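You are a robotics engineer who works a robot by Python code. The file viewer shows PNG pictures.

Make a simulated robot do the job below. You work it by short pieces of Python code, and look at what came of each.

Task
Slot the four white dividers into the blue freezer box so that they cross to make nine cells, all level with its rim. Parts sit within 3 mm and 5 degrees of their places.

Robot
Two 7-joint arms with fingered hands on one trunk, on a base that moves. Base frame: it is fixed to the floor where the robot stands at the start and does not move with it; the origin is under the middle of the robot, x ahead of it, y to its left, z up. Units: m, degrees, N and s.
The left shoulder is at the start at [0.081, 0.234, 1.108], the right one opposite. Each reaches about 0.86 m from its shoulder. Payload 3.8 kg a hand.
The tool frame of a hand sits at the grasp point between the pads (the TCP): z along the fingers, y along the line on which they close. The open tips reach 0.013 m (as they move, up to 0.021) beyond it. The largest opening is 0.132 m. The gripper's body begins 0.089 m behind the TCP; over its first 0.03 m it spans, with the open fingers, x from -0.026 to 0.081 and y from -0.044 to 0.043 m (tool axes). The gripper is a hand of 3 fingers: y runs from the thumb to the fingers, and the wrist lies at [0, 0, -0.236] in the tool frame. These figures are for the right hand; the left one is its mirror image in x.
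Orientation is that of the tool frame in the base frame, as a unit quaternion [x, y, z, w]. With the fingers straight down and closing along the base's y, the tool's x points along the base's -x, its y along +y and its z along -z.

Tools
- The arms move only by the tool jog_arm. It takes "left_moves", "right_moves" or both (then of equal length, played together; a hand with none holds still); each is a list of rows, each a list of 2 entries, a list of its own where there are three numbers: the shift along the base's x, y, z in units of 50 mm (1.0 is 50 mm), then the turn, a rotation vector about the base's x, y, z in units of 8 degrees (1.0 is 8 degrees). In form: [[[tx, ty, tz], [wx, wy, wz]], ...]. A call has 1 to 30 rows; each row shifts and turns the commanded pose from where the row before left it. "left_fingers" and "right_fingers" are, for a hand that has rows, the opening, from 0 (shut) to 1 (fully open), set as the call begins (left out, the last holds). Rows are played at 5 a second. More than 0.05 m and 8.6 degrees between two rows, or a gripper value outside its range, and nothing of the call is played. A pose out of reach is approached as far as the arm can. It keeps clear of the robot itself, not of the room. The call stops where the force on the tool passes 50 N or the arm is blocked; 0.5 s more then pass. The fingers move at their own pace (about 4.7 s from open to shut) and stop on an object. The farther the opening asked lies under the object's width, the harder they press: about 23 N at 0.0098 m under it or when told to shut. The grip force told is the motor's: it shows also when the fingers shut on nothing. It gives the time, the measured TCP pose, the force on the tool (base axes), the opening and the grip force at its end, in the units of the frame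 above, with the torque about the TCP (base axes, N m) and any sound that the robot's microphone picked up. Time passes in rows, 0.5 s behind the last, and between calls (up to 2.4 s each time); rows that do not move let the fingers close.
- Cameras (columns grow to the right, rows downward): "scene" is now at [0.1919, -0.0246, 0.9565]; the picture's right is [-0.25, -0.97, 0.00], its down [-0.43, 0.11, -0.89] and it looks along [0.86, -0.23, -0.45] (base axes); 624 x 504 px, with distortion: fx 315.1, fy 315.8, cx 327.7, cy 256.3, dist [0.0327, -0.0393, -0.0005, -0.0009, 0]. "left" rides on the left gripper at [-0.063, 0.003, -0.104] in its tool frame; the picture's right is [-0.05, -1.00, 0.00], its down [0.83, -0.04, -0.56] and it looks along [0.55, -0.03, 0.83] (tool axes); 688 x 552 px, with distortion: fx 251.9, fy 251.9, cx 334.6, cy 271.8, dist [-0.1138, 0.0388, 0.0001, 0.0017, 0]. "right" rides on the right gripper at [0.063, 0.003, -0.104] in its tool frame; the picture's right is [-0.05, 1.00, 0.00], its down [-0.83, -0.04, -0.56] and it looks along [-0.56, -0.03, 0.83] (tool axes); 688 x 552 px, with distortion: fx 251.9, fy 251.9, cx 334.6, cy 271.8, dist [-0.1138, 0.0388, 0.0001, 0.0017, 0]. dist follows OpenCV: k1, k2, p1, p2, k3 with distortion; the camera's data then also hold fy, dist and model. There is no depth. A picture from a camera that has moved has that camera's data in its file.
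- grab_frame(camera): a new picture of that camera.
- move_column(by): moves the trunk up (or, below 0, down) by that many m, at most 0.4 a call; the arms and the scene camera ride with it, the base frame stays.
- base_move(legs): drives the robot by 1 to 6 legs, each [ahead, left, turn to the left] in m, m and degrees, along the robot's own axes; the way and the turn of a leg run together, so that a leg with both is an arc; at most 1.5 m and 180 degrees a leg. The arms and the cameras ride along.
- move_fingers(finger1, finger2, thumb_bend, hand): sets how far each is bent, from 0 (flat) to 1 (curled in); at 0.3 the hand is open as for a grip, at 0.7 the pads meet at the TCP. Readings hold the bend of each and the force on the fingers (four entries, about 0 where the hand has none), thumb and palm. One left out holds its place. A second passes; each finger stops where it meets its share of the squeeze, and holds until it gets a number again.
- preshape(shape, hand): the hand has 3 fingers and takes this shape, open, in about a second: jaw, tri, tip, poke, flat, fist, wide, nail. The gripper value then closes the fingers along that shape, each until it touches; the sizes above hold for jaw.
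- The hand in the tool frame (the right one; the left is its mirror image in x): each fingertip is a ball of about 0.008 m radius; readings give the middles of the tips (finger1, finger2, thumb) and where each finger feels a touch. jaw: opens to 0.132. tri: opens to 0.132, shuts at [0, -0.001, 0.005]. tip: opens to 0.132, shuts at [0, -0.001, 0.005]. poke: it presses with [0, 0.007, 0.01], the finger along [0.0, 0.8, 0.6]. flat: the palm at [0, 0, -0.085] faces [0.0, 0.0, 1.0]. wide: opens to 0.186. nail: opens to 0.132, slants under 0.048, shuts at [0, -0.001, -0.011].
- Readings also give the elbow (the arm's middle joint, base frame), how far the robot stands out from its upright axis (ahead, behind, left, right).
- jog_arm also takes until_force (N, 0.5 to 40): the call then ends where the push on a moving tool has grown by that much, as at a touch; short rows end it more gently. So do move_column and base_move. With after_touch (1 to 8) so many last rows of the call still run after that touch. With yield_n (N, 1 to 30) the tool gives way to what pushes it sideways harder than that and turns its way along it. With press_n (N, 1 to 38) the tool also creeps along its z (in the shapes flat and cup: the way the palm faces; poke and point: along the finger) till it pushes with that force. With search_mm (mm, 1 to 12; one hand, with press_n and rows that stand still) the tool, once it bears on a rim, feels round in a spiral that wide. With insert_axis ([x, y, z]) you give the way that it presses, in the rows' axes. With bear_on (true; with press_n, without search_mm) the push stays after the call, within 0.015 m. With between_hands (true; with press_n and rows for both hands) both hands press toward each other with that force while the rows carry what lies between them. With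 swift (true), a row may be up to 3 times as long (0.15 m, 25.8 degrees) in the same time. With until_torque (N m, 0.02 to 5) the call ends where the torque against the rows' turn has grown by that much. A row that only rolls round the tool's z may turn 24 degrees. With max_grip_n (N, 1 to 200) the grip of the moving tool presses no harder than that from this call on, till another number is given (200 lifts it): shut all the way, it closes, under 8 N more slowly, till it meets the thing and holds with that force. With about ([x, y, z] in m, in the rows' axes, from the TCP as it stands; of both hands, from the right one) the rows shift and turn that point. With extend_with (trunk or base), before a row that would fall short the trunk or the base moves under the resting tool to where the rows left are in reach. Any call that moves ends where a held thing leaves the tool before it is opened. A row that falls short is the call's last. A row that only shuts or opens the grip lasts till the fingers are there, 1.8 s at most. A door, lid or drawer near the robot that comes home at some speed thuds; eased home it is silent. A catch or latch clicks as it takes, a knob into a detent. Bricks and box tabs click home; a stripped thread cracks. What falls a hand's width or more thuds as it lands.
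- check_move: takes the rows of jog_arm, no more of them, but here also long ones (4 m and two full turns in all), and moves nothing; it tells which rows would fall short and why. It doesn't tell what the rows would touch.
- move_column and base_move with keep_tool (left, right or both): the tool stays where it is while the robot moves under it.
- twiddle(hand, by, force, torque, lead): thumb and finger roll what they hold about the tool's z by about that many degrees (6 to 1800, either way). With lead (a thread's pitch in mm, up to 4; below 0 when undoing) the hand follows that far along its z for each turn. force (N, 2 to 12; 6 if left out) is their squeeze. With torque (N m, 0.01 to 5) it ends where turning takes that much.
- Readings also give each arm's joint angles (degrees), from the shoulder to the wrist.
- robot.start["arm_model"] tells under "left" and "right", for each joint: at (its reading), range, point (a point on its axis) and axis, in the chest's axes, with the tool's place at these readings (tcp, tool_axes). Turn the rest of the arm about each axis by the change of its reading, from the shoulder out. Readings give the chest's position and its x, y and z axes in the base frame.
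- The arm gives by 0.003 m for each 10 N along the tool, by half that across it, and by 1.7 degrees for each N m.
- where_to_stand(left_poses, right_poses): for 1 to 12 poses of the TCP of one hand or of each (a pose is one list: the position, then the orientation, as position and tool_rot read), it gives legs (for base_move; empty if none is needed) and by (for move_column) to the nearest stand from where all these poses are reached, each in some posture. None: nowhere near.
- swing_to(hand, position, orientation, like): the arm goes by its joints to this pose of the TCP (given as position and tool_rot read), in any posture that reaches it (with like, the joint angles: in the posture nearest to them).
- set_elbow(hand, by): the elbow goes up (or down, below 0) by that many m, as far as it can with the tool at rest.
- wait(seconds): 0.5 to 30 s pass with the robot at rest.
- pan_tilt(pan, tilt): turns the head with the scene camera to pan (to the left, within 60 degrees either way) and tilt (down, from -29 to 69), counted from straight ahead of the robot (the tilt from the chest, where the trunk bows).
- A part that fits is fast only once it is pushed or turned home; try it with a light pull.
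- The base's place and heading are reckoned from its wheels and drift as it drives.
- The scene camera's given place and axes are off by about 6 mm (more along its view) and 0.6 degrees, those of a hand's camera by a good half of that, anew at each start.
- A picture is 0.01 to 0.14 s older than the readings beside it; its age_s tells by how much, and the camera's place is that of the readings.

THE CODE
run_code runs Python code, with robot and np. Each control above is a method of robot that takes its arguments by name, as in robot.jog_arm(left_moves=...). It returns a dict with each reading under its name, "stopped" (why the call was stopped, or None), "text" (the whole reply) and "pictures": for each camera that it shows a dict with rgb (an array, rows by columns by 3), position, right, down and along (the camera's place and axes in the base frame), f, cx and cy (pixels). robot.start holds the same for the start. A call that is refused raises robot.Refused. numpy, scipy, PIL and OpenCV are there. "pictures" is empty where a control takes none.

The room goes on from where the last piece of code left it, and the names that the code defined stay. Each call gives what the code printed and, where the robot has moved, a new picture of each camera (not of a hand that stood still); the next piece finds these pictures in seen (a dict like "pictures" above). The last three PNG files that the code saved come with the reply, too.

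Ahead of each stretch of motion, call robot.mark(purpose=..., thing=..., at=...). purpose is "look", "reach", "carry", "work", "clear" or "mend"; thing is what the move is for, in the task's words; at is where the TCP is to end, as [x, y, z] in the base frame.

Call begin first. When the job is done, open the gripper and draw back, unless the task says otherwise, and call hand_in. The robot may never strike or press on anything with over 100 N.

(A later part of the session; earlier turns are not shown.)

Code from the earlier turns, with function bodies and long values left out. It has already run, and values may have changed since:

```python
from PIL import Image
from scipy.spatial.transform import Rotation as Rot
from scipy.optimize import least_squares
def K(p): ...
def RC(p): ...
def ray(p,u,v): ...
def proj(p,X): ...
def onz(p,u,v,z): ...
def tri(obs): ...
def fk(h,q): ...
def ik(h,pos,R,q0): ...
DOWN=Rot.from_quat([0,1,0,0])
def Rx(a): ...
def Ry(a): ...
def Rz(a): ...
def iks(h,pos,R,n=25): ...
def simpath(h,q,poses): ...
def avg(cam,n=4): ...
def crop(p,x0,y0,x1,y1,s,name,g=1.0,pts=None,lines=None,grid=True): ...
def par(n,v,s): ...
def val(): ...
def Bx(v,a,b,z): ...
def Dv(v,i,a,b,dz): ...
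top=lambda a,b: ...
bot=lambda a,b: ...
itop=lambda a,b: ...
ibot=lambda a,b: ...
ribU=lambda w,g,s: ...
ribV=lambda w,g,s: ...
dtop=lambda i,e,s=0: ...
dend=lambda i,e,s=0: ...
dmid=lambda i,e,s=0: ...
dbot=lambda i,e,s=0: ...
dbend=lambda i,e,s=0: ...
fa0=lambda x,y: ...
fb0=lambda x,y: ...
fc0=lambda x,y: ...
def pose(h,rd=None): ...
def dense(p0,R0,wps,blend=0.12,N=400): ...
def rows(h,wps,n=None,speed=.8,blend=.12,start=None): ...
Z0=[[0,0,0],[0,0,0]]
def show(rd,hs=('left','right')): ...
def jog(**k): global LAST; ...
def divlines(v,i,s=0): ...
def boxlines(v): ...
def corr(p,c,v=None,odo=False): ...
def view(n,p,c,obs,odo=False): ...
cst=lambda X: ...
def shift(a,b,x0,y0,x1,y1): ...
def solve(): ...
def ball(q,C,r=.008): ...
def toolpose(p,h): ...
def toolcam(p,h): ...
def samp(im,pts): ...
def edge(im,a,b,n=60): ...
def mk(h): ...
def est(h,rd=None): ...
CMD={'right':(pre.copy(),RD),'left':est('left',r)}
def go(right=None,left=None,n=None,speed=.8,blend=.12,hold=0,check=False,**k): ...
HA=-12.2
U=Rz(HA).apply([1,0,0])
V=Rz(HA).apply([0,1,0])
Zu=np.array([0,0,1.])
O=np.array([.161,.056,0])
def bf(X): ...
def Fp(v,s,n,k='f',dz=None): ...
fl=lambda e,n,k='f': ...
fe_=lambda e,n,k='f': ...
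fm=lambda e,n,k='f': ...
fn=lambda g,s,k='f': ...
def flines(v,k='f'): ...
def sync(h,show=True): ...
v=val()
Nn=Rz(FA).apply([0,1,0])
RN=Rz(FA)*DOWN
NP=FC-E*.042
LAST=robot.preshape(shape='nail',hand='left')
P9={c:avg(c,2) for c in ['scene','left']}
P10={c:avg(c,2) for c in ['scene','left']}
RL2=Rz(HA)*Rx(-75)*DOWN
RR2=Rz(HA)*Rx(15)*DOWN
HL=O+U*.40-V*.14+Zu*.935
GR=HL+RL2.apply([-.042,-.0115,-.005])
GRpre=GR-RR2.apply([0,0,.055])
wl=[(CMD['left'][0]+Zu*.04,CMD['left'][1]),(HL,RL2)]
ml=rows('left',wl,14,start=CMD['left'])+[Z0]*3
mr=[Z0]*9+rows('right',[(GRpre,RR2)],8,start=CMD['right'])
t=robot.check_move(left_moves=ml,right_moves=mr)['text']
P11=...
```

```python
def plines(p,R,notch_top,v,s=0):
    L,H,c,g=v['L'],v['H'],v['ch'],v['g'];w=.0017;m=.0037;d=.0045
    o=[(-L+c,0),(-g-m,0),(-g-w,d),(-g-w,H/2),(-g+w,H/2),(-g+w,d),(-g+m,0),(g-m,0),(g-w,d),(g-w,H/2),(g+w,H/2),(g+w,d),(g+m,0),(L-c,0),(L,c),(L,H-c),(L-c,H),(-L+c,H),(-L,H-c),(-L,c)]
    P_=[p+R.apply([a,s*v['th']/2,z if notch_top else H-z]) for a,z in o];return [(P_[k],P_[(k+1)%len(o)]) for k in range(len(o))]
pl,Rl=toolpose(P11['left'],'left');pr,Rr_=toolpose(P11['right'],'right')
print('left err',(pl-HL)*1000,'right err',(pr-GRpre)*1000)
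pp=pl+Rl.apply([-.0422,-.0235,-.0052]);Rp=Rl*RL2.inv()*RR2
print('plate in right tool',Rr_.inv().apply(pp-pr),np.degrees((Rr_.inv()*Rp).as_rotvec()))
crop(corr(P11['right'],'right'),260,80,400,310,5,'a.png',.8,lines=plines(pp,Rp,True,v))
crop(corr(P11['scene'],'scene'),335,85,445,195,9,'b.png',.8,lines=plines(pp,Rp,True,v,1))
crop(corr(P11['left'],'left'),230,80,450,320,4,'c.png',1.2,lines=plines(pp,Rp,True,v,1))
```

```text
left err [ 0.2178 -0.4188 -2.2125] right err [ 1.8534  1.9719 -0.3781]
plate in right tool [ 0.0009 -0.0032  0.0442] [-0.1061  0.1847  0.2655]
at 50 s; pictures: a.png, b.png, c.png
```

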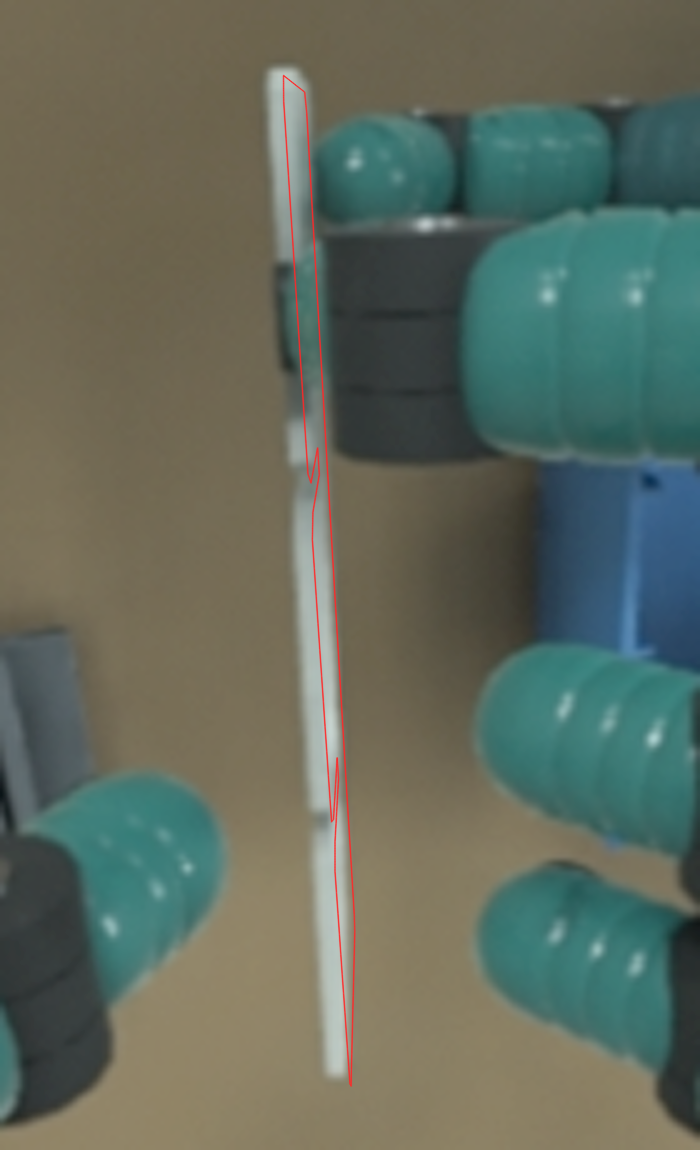

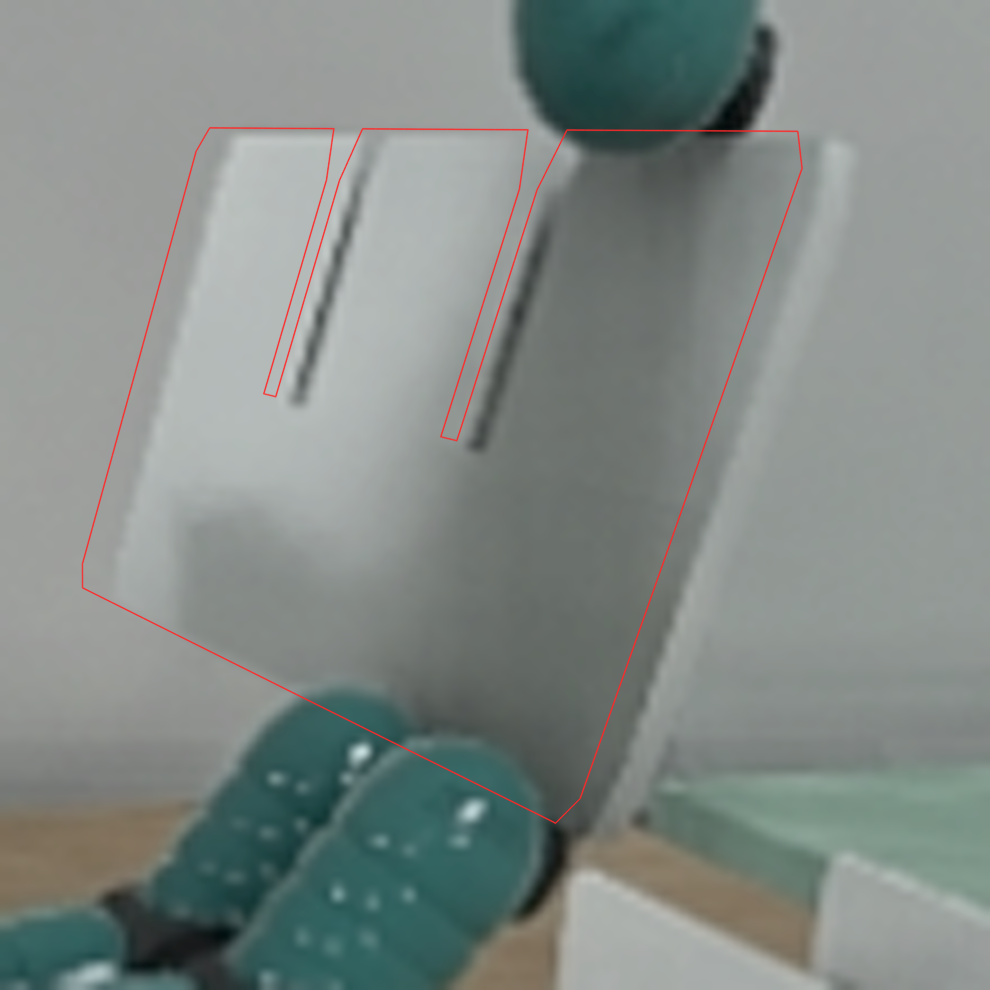

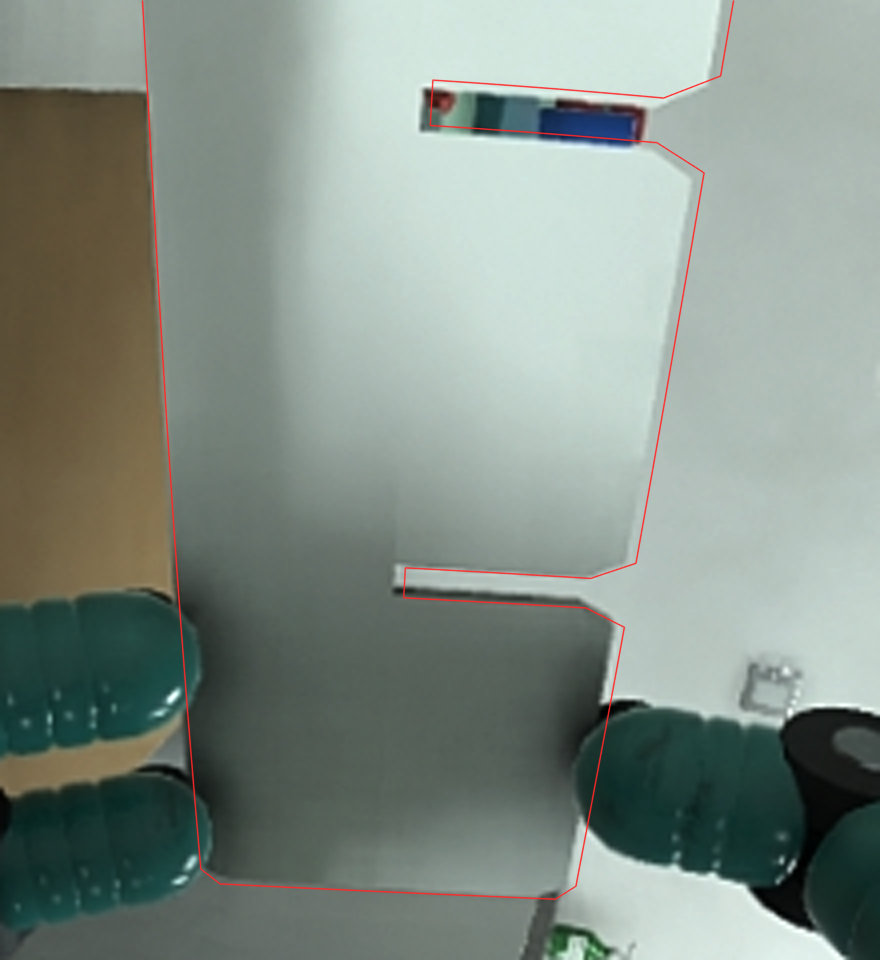

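```python
RR3=Rz(HA)*Rx(18)*DOWN*Rz(.7)
GR=GRpre+RR2.apply([.0005,-.0038,.0442+.0005+.0125])
robot.mark(purpose="mend",thing="fallen white divider",at=GR.tolist())
go(right=[(GR,RR3)],n=7)
P12={c:avg(c,2) for c in ['scene','left','right']};RD12=LAST
TQ={h:corr(toolcam(P12[h],h),h) for h in('left','right')}
def tq(p,h): q=dict(TQ[h]);q['rgb']=p['rgb'];return q
def ony(h,u,vv,z):
    o,d=ray(TQ[h],u,vv);return o+d*(z-o[2])/d[2]
fa=crop(tq(P12['right'],'right'),240,70,440,390,4,'a.png',.8,lines=[(np.array([.0647,.0006,-.0125]),np.array([-.0624,.0006,-.0125]))])
crop(P12['left'],230,40,560,340,4,'b.png',1.)
print(ony('right',319,90.2,-.0031),ony('right',336.5,351.5,-.0054))
```

```text
t 51.4 stopped None {} chest [0.1909, 0.0495, 1.0987]
  right position=[0.5637, -0.1761, 0.9451] tool_rot=[0.11, 0.982, 0.154, 0.018] force=[0.0, 1.1, -0.1] torque=[0.03, -0.01, 0.0] width=0.025 grip_force=0.1 finger forces=[0.0, 0.1, 0.0, 0.1, 0.0, 0.1] fingertips=[[0.0116, 0.0207, 0.0053], [-0.0129, 0.0204, 0.0058], [-0.0008, -0.0205, 0.0043]] joint angles=[89.8, 72.0, -46.7, 117.8, -77.6, 86.1, 158.3] elbow=[0.3563, -0.4649, 1.1032]
  err right read [ 1.  -0.7  0.8] [-0.23 -0.26  0.07] cam None
[ 0.0642  0.001  -0.0031] [-0.0631  0.0012 -0.0054]
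at 51 s; pictures: scene, right, a.png, b.png
```

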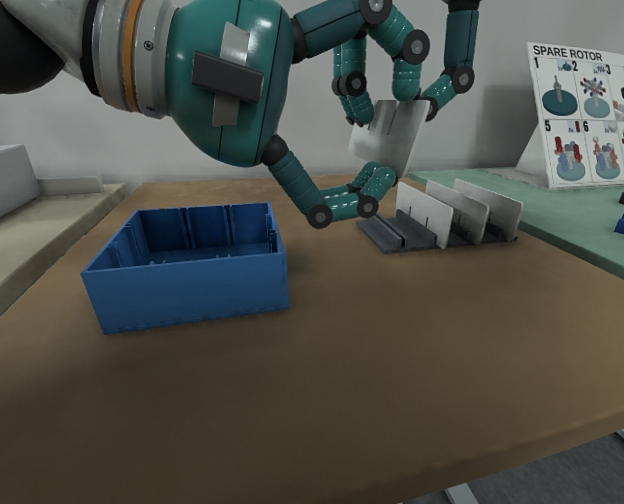

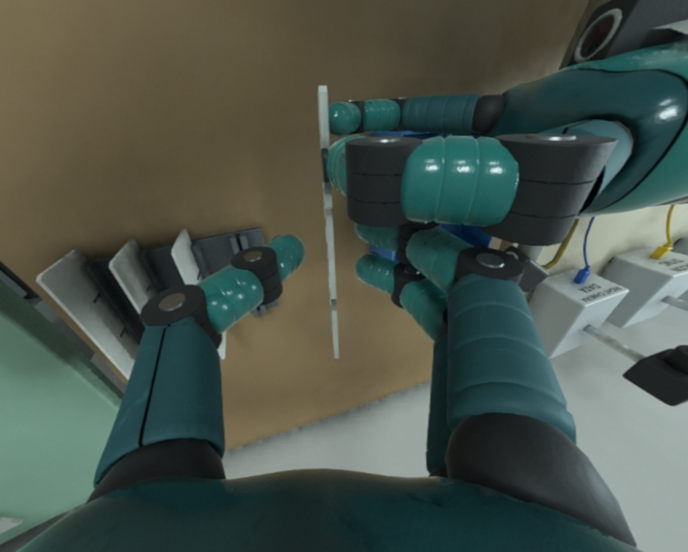

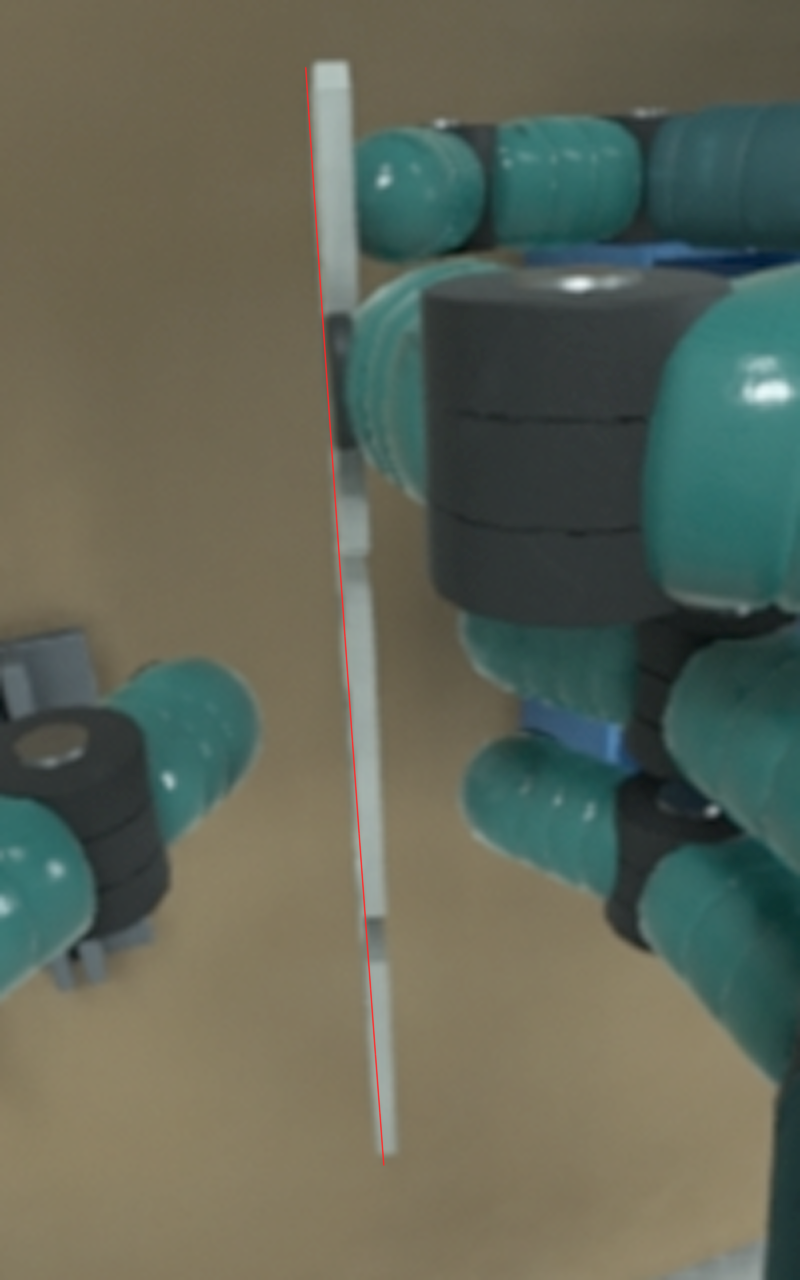

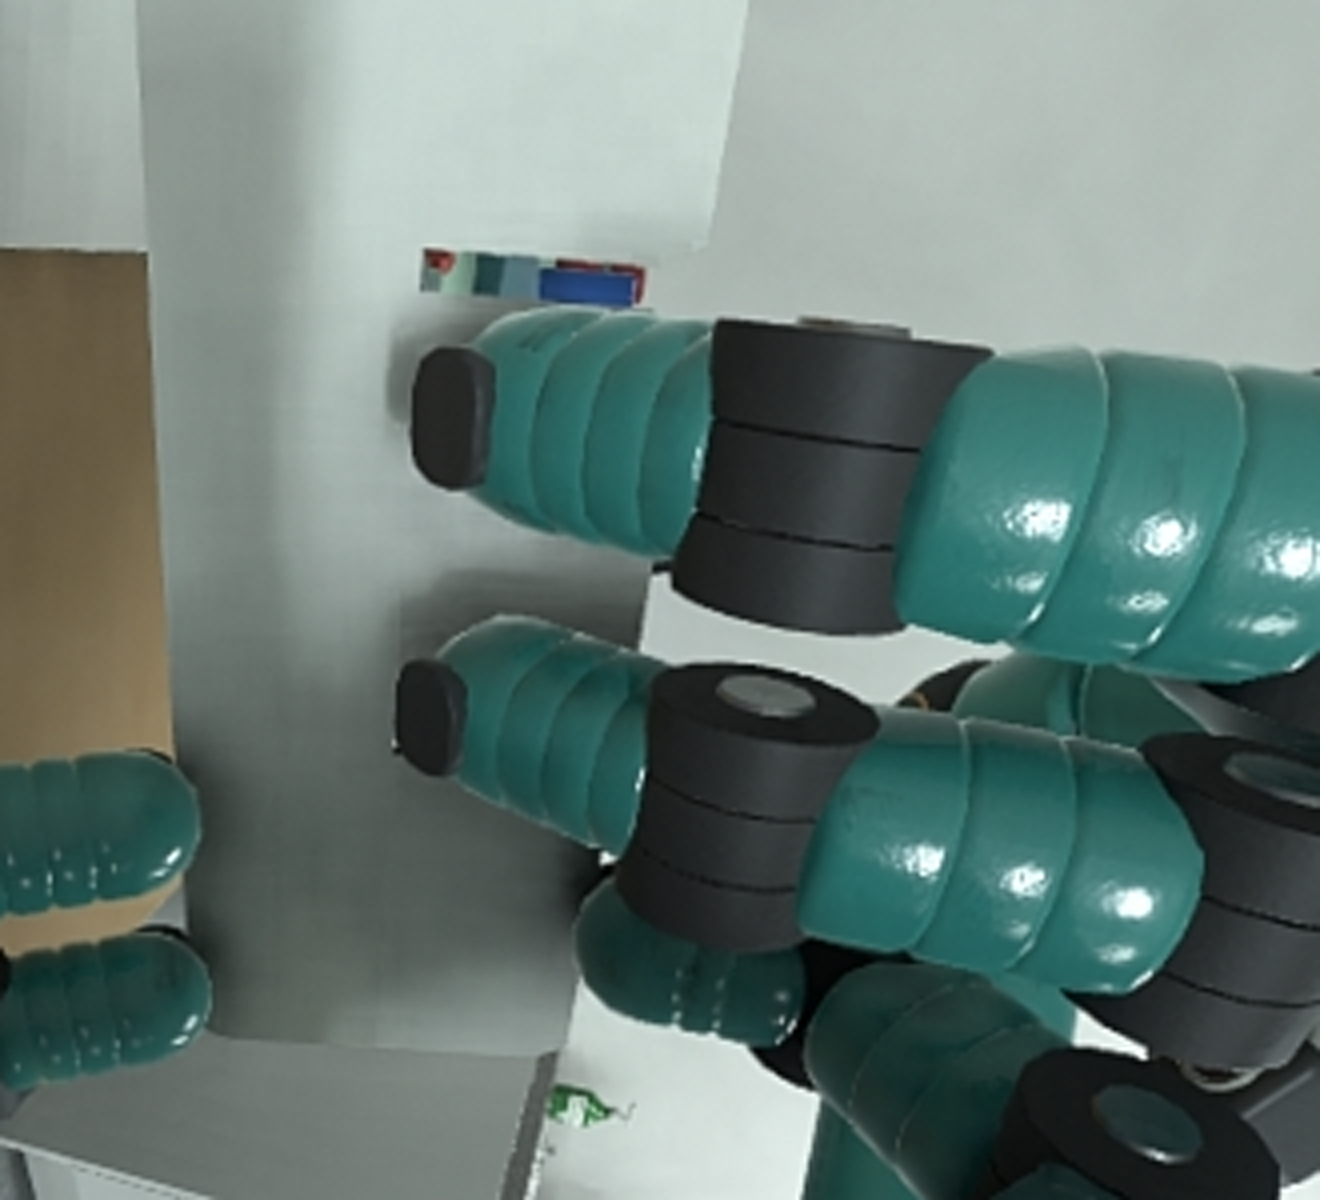

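```python
robot.mark(purpose="mend",thing="fallen white divider",at=GR.tolist())
go(right=[(GR+RR3.apply([0,.0004,0]),RR3*Rz(.65))],n=2,hold=4,right_fingers=0,max_grip_n=12)
show(LAST,['left']);print(LAST.get('right_touch'))
P13={c:avg(c,2) for c in ['right']}
if LAST['right_finger forces'][4]>6:
    HLb=HL+RL2.apply([.006,0,-.07])
    robot.mark(purpose="clear",thing="fallen white divider",at=HLb.tolist())
    ml=[Z0]*2+rows('left',[(HLb,RL2)],6,start=CMD['left'])
    jog(left_moves=ml,left_fingers=.37);CMD['left']=(HLb,RL2);show(LAST,['right']);print(LAST.get('right_touch'))
P14={c:avg(c,2) for c in ['scene','left','right']};RD14=LAST
Image.fromarray(np.hstack([P13['right']['rgb'][60:400,200:460],P14['right']['rgb'][60:400,200:460]])).resize((1300,850),Image.BICUBIC).save('a.png')
```

```text
t 53.1 stopped None {} chest [0.1909, 0.0495, 1.0987]
  right position=[0.5635, -0.1755, 0.9455] tool_rot=[0.115, 0.981, 0.156, 0.014] force=[-0.2, -0.1, 0.2] torque=[-0.03, 0.04, 0.02] width=0.0014 grip_force=12.1 finger forces=[1.8, 1.8, 0.1, 0.0, 3.9, 0.0] fingertips=[[0.0125, 0.008, 0.0055], [-0.0124, 0.0087, 0.0047], [-0.0003, -0.0072, 0.0036]] joint angles=[89.9, 71.8, -46.8, 117.4, -77.4, 86.2, 158.7] elbow=[0.3594, -0.4696, 1.1024]
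  err right read [ 0.7 -0.5  1.1] [0.03 0.06 0.19] cam None
t 53.1 stopped None {} chest [0.1909, 0.0495, 1.0987]
  left position=[0.522, -0.1661, 0.9328] tool_rot=[0.087, 0.79, -0.604, -0.066] force=[0.4, 0.9, 0.6] torque=[0.0, 0.01, 0.01] width=0.0419 grip_force=4.7 finger forces=[1.5, 1.6, 0.1, 0.0, 3.5, 0.0] fingertips=[[-0.0117, 0.029, -0.0117], [0.0118, 0.0288, -0.0108], [-0.0007, -0.0293, -0.0121]] joint angles=[69.5, 39.8, -49.3, 116.6, -96.5, 33.9, -21.3] elbow=[0.5453, 0.3468, 0.9248]
[[0.0115, 0.0013, 0.0035], [-0.0125, 0.002, 0.0043], [-0.0003, -0.0003, 0.0034]]
at 53 s; pictures: scene, right, a.png
```

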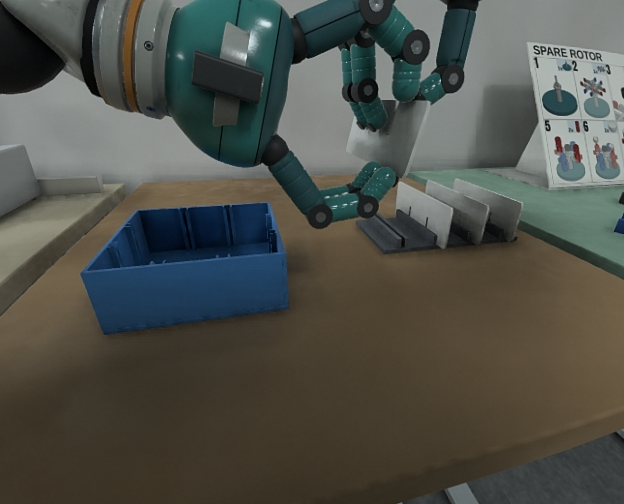

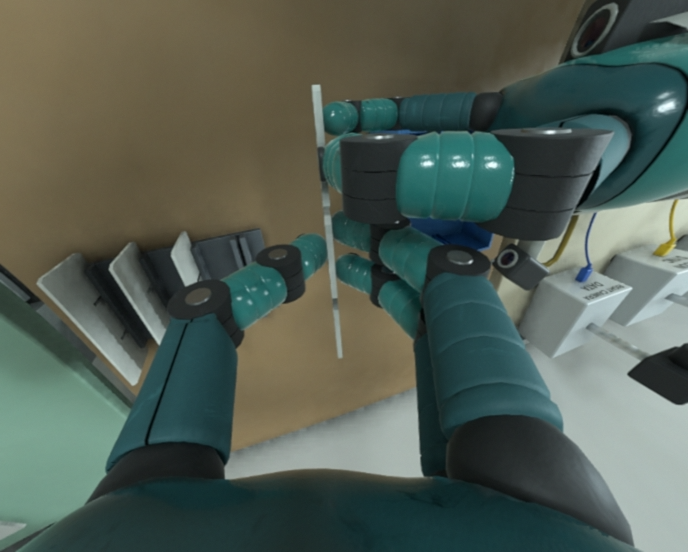

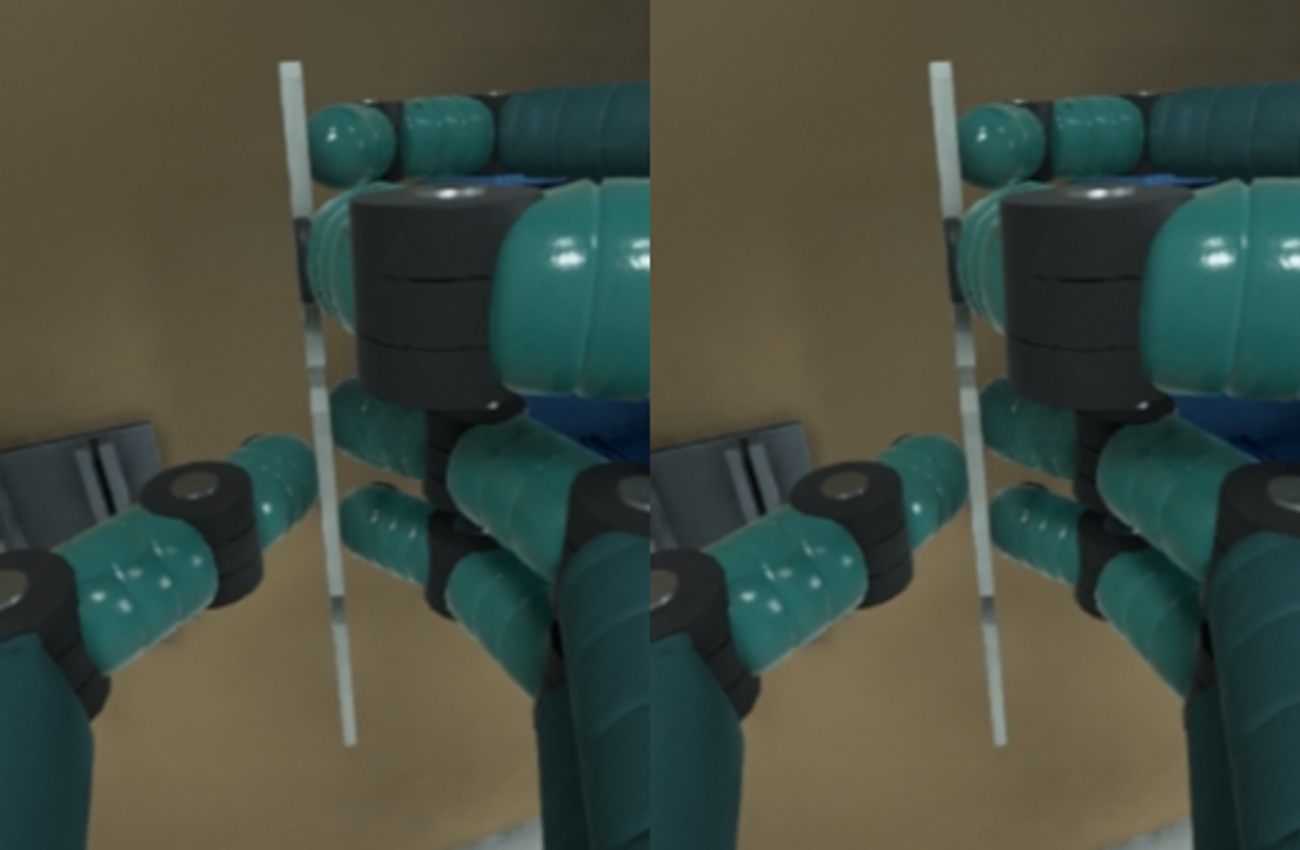

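```python
LAST=robot.wait(seconds=.5);show(LAST);print(LAST.get('right_touch'),LAST['right_bend'])
```

```text
t 53.6 stopped None {} chest [0.1909, 0.0495, 1.0987]
  left position=[0.5221, -0.166, 0.9328] tool_rot=[0.086, 0.79, -0.604, -0.066] force=[-0.1, 0.3, 0.4] torque=[-0.03, -0.02, 0.01] width=0.0419 grip_force=5.1 finger forces=[1.5, 1.4, 0.0, 0.0, 3.3, 0.0] fingertips=[[-0.0117, 0.029, -0.0117], [0.0118, 0.0288, -0.0108], [-0.0007, -0.0293, -0.0121]] joint angles=[69.4, 39.8, -49.2, 116.6, -96.5, 33.9, -21.3] elbow=[0.5453, 0.3468, 0.9248]
  right position=[0.5635, -0.1755, 0.9454] tool_rot=[0.115, 0.981, 0.156, 0.014] force=[-0.3, 0.9, -0.3] torque=[0.01, -0.02, 0.03] width=0.0001 grip_force=11.9 finger forces=[5.1, 4.9, 0.0, 0.0, 10.5, 0.1] fingertips=[[0.0125, 0.008, 0.0055], [-0.012, 0.0078, 0.0053], [-0.0001, -0.0072, 0.0038]] joint angles=[89.9, 71.8, -46.8, 117.4, -77.4, 86.2, 158.7] elbow=[0.3594, -0.4696, 1.1024]
[[0.011, 0.002, 0.0033], [-0.0118, 0.0027, 0.004], [0.0002, 0.0001, 0.0041]] [0.7, 0.7, 0.7]
at 54 s; pictures: scene
```

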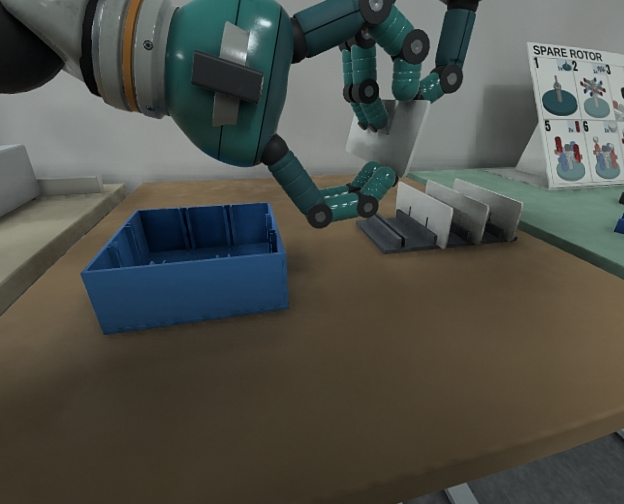

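```python
HLb=HL+RL2.apply([.006,0,-.08])
robot.mark(purpose="clear",thing="first white divider",at=HLb.tolist())
ml=[Z0]*2+rows('left',[(HLb,RL2)],6,start=CMD['left'])
jog(left_moves=ml,left_fingers=.37);CMD['left']=(HLb,RL2);show(LAST,['right']);print(LAST.get('right_touch'))
P14={c:avg(c,3) for c in ['scene','left','right']};RD14=LAST
pr,Rr_=toolpose(P14['right'],'right')
pp=pr+Rr_.apply([0,.0012,-.012]);Rp=Rr_*Rx(3)
fa=crop(corr(P14['right'],'right'),270,70,390,375,4,'a.png',.8,lines=plines(pp,Rp,True,v))
fb=crop(corr(P14['scene'],'scene'),335,85,445,195,9,'b.png',.8)
fc=crop(corr(P14['left'],'left'),270,20,420,250,5,'c.png',1.2)
```

```text
t 56.2 stopped None {} chest [0.1909, 0.0495, 1.0987]
  left position=[0.5341, -0.0891, 0.9532] tool_rot=[0.086, 0.79, -0.603, -0.066] force=[0.2, 0.3, 0.1] torque=[-0.01, -0.01, 0.01] width=0.0491 grip_force=0.0 finger forces=[0.0, 0.1, 0.1, 0.1, 0.1, 0.0] fingertips=[[-0.0118, 0.0318, -0.0102], [0.0121, 0.032, -0.0105], [0.0002, -0.0332, -0.0104]] joint angles=[63.0, 52.0, -40.5, 124.0, -82.4, 36.5, -30.3] elbow=[0.5276, 0.4176, 0.9434]
t 56.2 stopped None {} chest [0.1909, 0.0495, 1.0987]
  right position=[0.5635, -0.1755, 0.9455] tool_rot=[0.115, 0.981, 0.156, 0.014] force=[-0.6, -0.5, 0.0] torque=[-0.03, 0.01, 0.0] width=0.0001 grip_force=12.1 finger forces=[5.3, 5.1, 0.1, 0.0, 10.5, 0.0] fingertips=[[0.0125, 0.008, 0.0055], [-0.012, 0.0078, 0.0053], [-0.0001, -0.0072, 0.0038]] joint angles=[89.9, 71.8, -46.7, 117.4, -77.4, 86.2, 158.7] elbow=[0.3594, -0.4696, 1.1024]
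[[0.0112, 0.0017, 0.0042], [-0.0118, 0.0017, 0.0036], [-0.0006, -0.0001, 0.0039]]
at 56 s; pictures: scene, left, a.png, b.png, c.png
```

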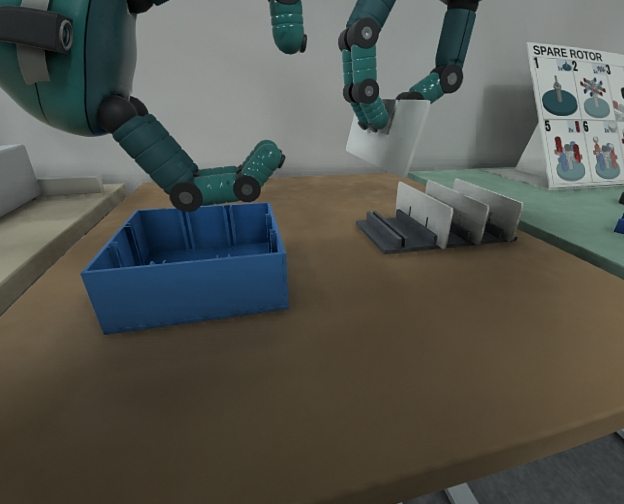

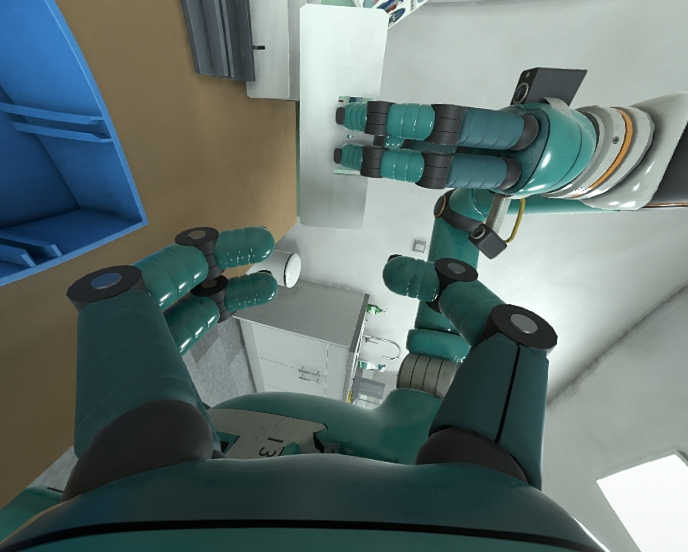

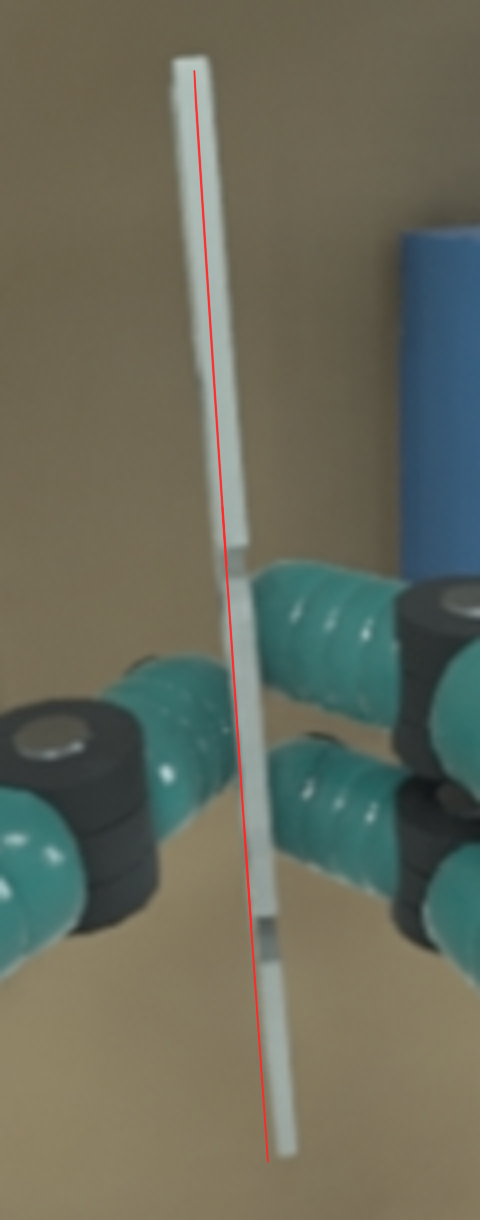

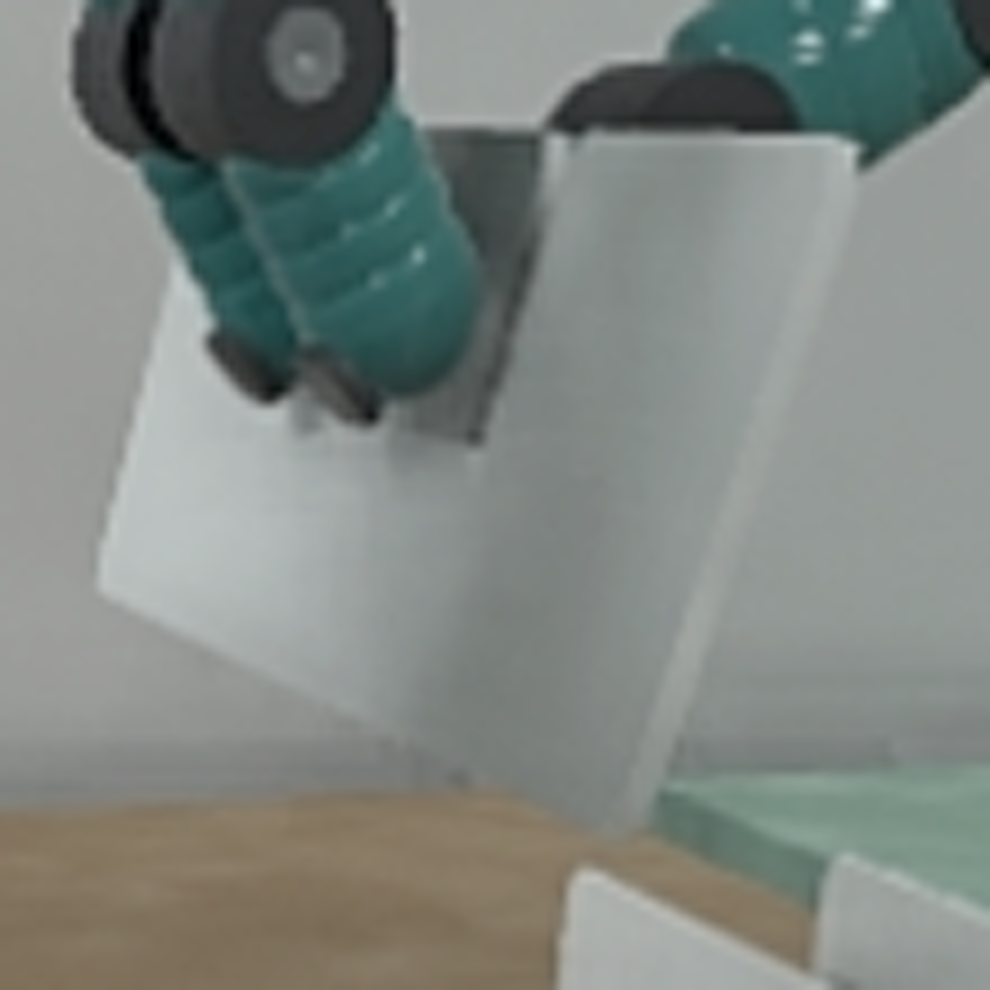

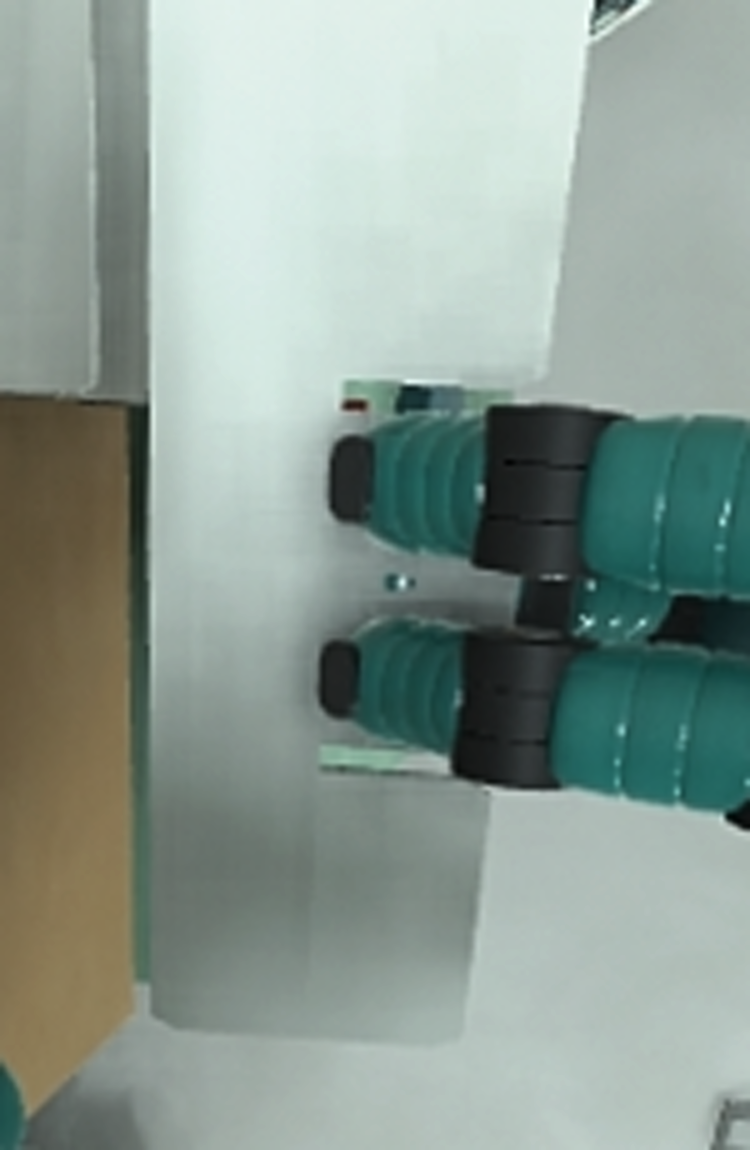

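```python
def fitplate(h,Pics,obs,x0,sg=(.003,.002,.003,.08,.03,.04)):
    pt,Rt=toolpose(Pics[h],h);oth=[c for c in obs if c!=h];Q={c:corr(Pics[c],c) for c in oth};x0=np.array(x0,float)
    def res(x,det=False):
        Rp=Rot.from_rotvec(x[3:6]);out=[(x[:6]-x0)/sg,x[6:]/.0015];D={}
        for c,o in obs.items():
            X=x[:3]+Rp.apply([a[0] for a in o])
            if c==h: e=proj(TQ[h],X)
            else: k=6+3*oth.index(c);e=proj(Q[c],pt+Rt.apply(X)+x[k:k+3])
            e=e-np.array([a[1] for a in o]);D[c]=e.round(1).tolist();out.append((e/np.array([a[2] for a in o])[:,None]).ravel())
        return D if det else np.concatenate(out)
    r_=least_squares(res,np.r_[x0,np.zeros(3*len(oth))],x_scale=.001);x=r_.x;sd=np.sqrt(np.diag(np.linalg.inv(r_.jac.T@r_.jac)))
    print('plate in tool mm',(x[:3]*1000).round(1),'deg',np.degrees(x[3:6]).round(2),'sd',(sd[:3]*1000).round(1),np.degrees(sd[3:6]).round(2),'offs',(x[6:]*1000).round(1));print(res(x,True))
    return x[:3],Rot.from_rotvec(x[3:6])
L,H,ch,g,t2=v['L'],v['H'],v['ch'],v['g'],v['th']/2
IH=fitplate('right',P14,{'right':[([L,0,ch],fa(190,57),.4),([-L+ch,0,0],fa(287,1156),.4),([g+.0037,0,0],fa(233,546),.5),([-g+.0037,0,0],fa(264,916),.5),([-g-.0037,0,0],fa(269,962),.5)],
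 'left':[([L-ch,t2,H],fc(152,1014),.6),([L,t2,H-ch],fc(174,1028),.8),([L,t2,ch],fc(446,1046),1.),([g+.0017,t2,H/2],fc(320,770),.7),([-g-.0017,t2,H/2],fc(343,380),.7),([-g-.0037,t2,0],fc(548,372),1.),([-L+ch,t2,H],(299.3,9.5),1.2),([-L+ch,t2,0],(388.5,15),1.2)],
 'scene':[([-L+ch/2,t2,H-ch/2],fb(97,582),.6),([L-ch/2,-t2,ch/2],fb(858,148),.7),([g,t2,H/2],fb(477,447),.8),([L-ch/2,0,H-ch/2],fb(622,826),.8)]},[0,.0012,-.012,.05,0,0])
def tool_for(pp,Rp,IH):
    R=Rp*IH[1].inv();return pp-R.apply(IH[0]),R
BA=np.degrees(v['ba']);RPu=Rz(BA)*DOWN
T1=tool_for(Bx(v,0,-g,v['zt']+H+.008),RPu,IH);print(T1[0],T1[1].as_quat())
WL=O+U*.45+V*.14+Zu*.99
go(right=[(T1[0]+Zu*.03,T1[1]),T1],left=[(WL,RL2)],check=True)
```

```text
plate in tool mm [  1.    2.5 -11.5] deg [ 5.32 -0.11 -1.28] sd [0.1 0.1 0.2] [0.7  0.15 0.1 ] offs [-1.3 -0.5  0.9 -0.9  0.4  1. ]
{'right': [[-0.0, -0.3], [-0.2, -0.6], [0.0, 0.7], [0.3, 0.1], [0.1, 0.4]], 'left': [[0.3, -0.1], [-1.1, 0.1], [-0.3, 0.4], [0.4, -0.1], [0.5, -0.3], [-0.9, 0.5], [0.0, -0.4], [-0.1, -0.0]], 'scene': [[0.2, -0.4], [-0.1, 1.0], [-0.6, -0.7], [0.4, -0.3]]}
[ 0.6181 -0.051   0.8962] [0.1159 0.9922 0.0463 0.0039]
every row is in reach
left fingertips at the last pose, as now bent (base frame): [[0.647, 0.112, 0.96], [0.623, 0.117, 0.96], [0.632, 0.099, 1.023]]
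right fingertips at the last pose, as now bent (base frame): [[0.609, -0.04, 0.893], [0.632, -0.046, 0.893], [0.617, -0.058, 0.893]]
at 56 s; pictures: scene
```

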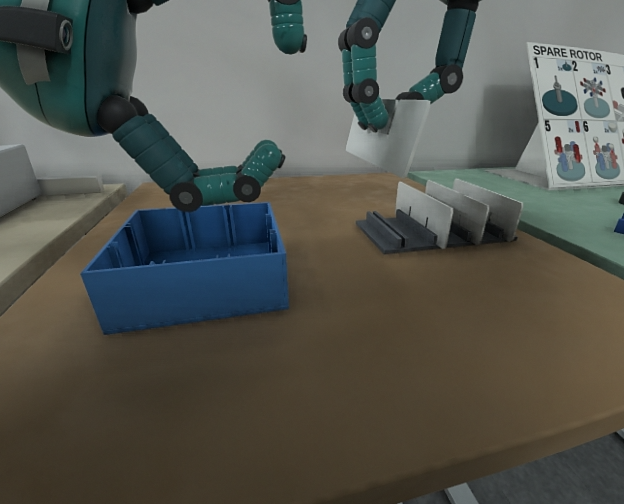

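```python
robot.mark(purpose="carry",thing="first white divider",at=(T1[0]-Zu*.046).tolist())
ml=rows('left',[(WL,RL2)],8,start=CMD['left'])+[Z0]*4
mr=[Z0]*2+rows('right',[(T1[0]+Zu*.025,T1[1]),T1],10,start=CMD['right'])
jog(left_moves=ml,right_moves=mr);CMD['left']=(WL,RL2);CMD['right']=T1
P15={c:avg(c,3) for c in ['scene','left','right']};RD15=LAST
def overlay(Pics,h,IH,nt,boxes):
    pt,Rt=toolpose(Pics[h],h);pp=pt+Rt.apply(IH[0]);Rp=Rt*IH[1];F={}
    print('cam-cmd',((pt-CMD[h][0])*1000).round(1),'plate bottom ends (box frame mm)',[(bfb(pp+Rp.apply([e*L,0,H]))*1000).round(1) for e in(1,-1)],'top',[(bfb(pp+Rp.apply([e*L,0,0]))*1000).round(1) for e in(1,-1)])
    for (c,b),nm in zip(boxes,['a.png','b.png','c.png']): F[nm[0]]=crop(corr(Pics[c],c),*b,nm,.75,lines=(plines(pp,Rp,nt,v) if c!=h else [])+[l for l in boxlines(v) if min(l[0][2],l[1][2])>.84])
    return F
def bfb(X): return Rz(np.degrees(v['ba'])).inv().apply(np.array(X)-Bx(v,0,0,v['zt']))
F=overlay(P15,'right',IH,True,[('right',(240,50,500,340,4)),('scene',(100,110,300,290,6)),('left',(140,60,330,270,5))])
```

```text
t 59.0 stopped None {} chest [0.1908, 0.0489, 1.0996]
  left position=[0.6299, 0.0979, 0.9872] tool_rot=[0.087, 0.79, -0.604, -0.066] force=[0.3, 0.2, -0.8] torque=[0.02, 0.0, 0.01] width=0.0491 grip_force=0.1 finger forces=[0.0, 0.0, 0.0, 0.0, 0.0, 0.0] fingertips=[[-0.0118, 0.0318, -0.0102], [0.0121, 0.032, -0.0105], [0.0002, -0.0332, -0.0104]] joint angles=[45.6, 66.9, -11.0, 108.8, -45.5, 62.9, -62.0] elbow=[0.4619, 0.5149, 0.9747]
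  right position=[0.6188, -0.052, 0.8962] tool_rot=[0.116, 0.992, 0.049, 0.004] force=[0.4, 0.8, -0.3] torque=[0.0, 0.01, -0.02] width=0.0001 grip_force=11.9 finger forces=[5.2, 5.3, 0.0, 0.0, 10.5, 0.0] fingertips=[[0.0125, 0.008, 0.0055], [-0.012, 0.0078, 0.0053], [-0.0001, -0.0072, 0.0038]] joint angles=[103.0, 42.0, -62.2, 100.5, -91.3, 93.7, 171.6] elbow=[0.4769, -0.3355, 1.0867]
cam-cmd [-0.4 -0.8  0.8] plate bottom ends (box frame mm) [array([-64.9, -22.8,   8.8]), array([ 64.4, -22.8,   8.7])] top [array([-64.8, -22.9,  56.7]), array([ 64.5, -22.9,  56.6])]
at 59 s; pictures: scene, right, left, a.png, b.png, c.png
```

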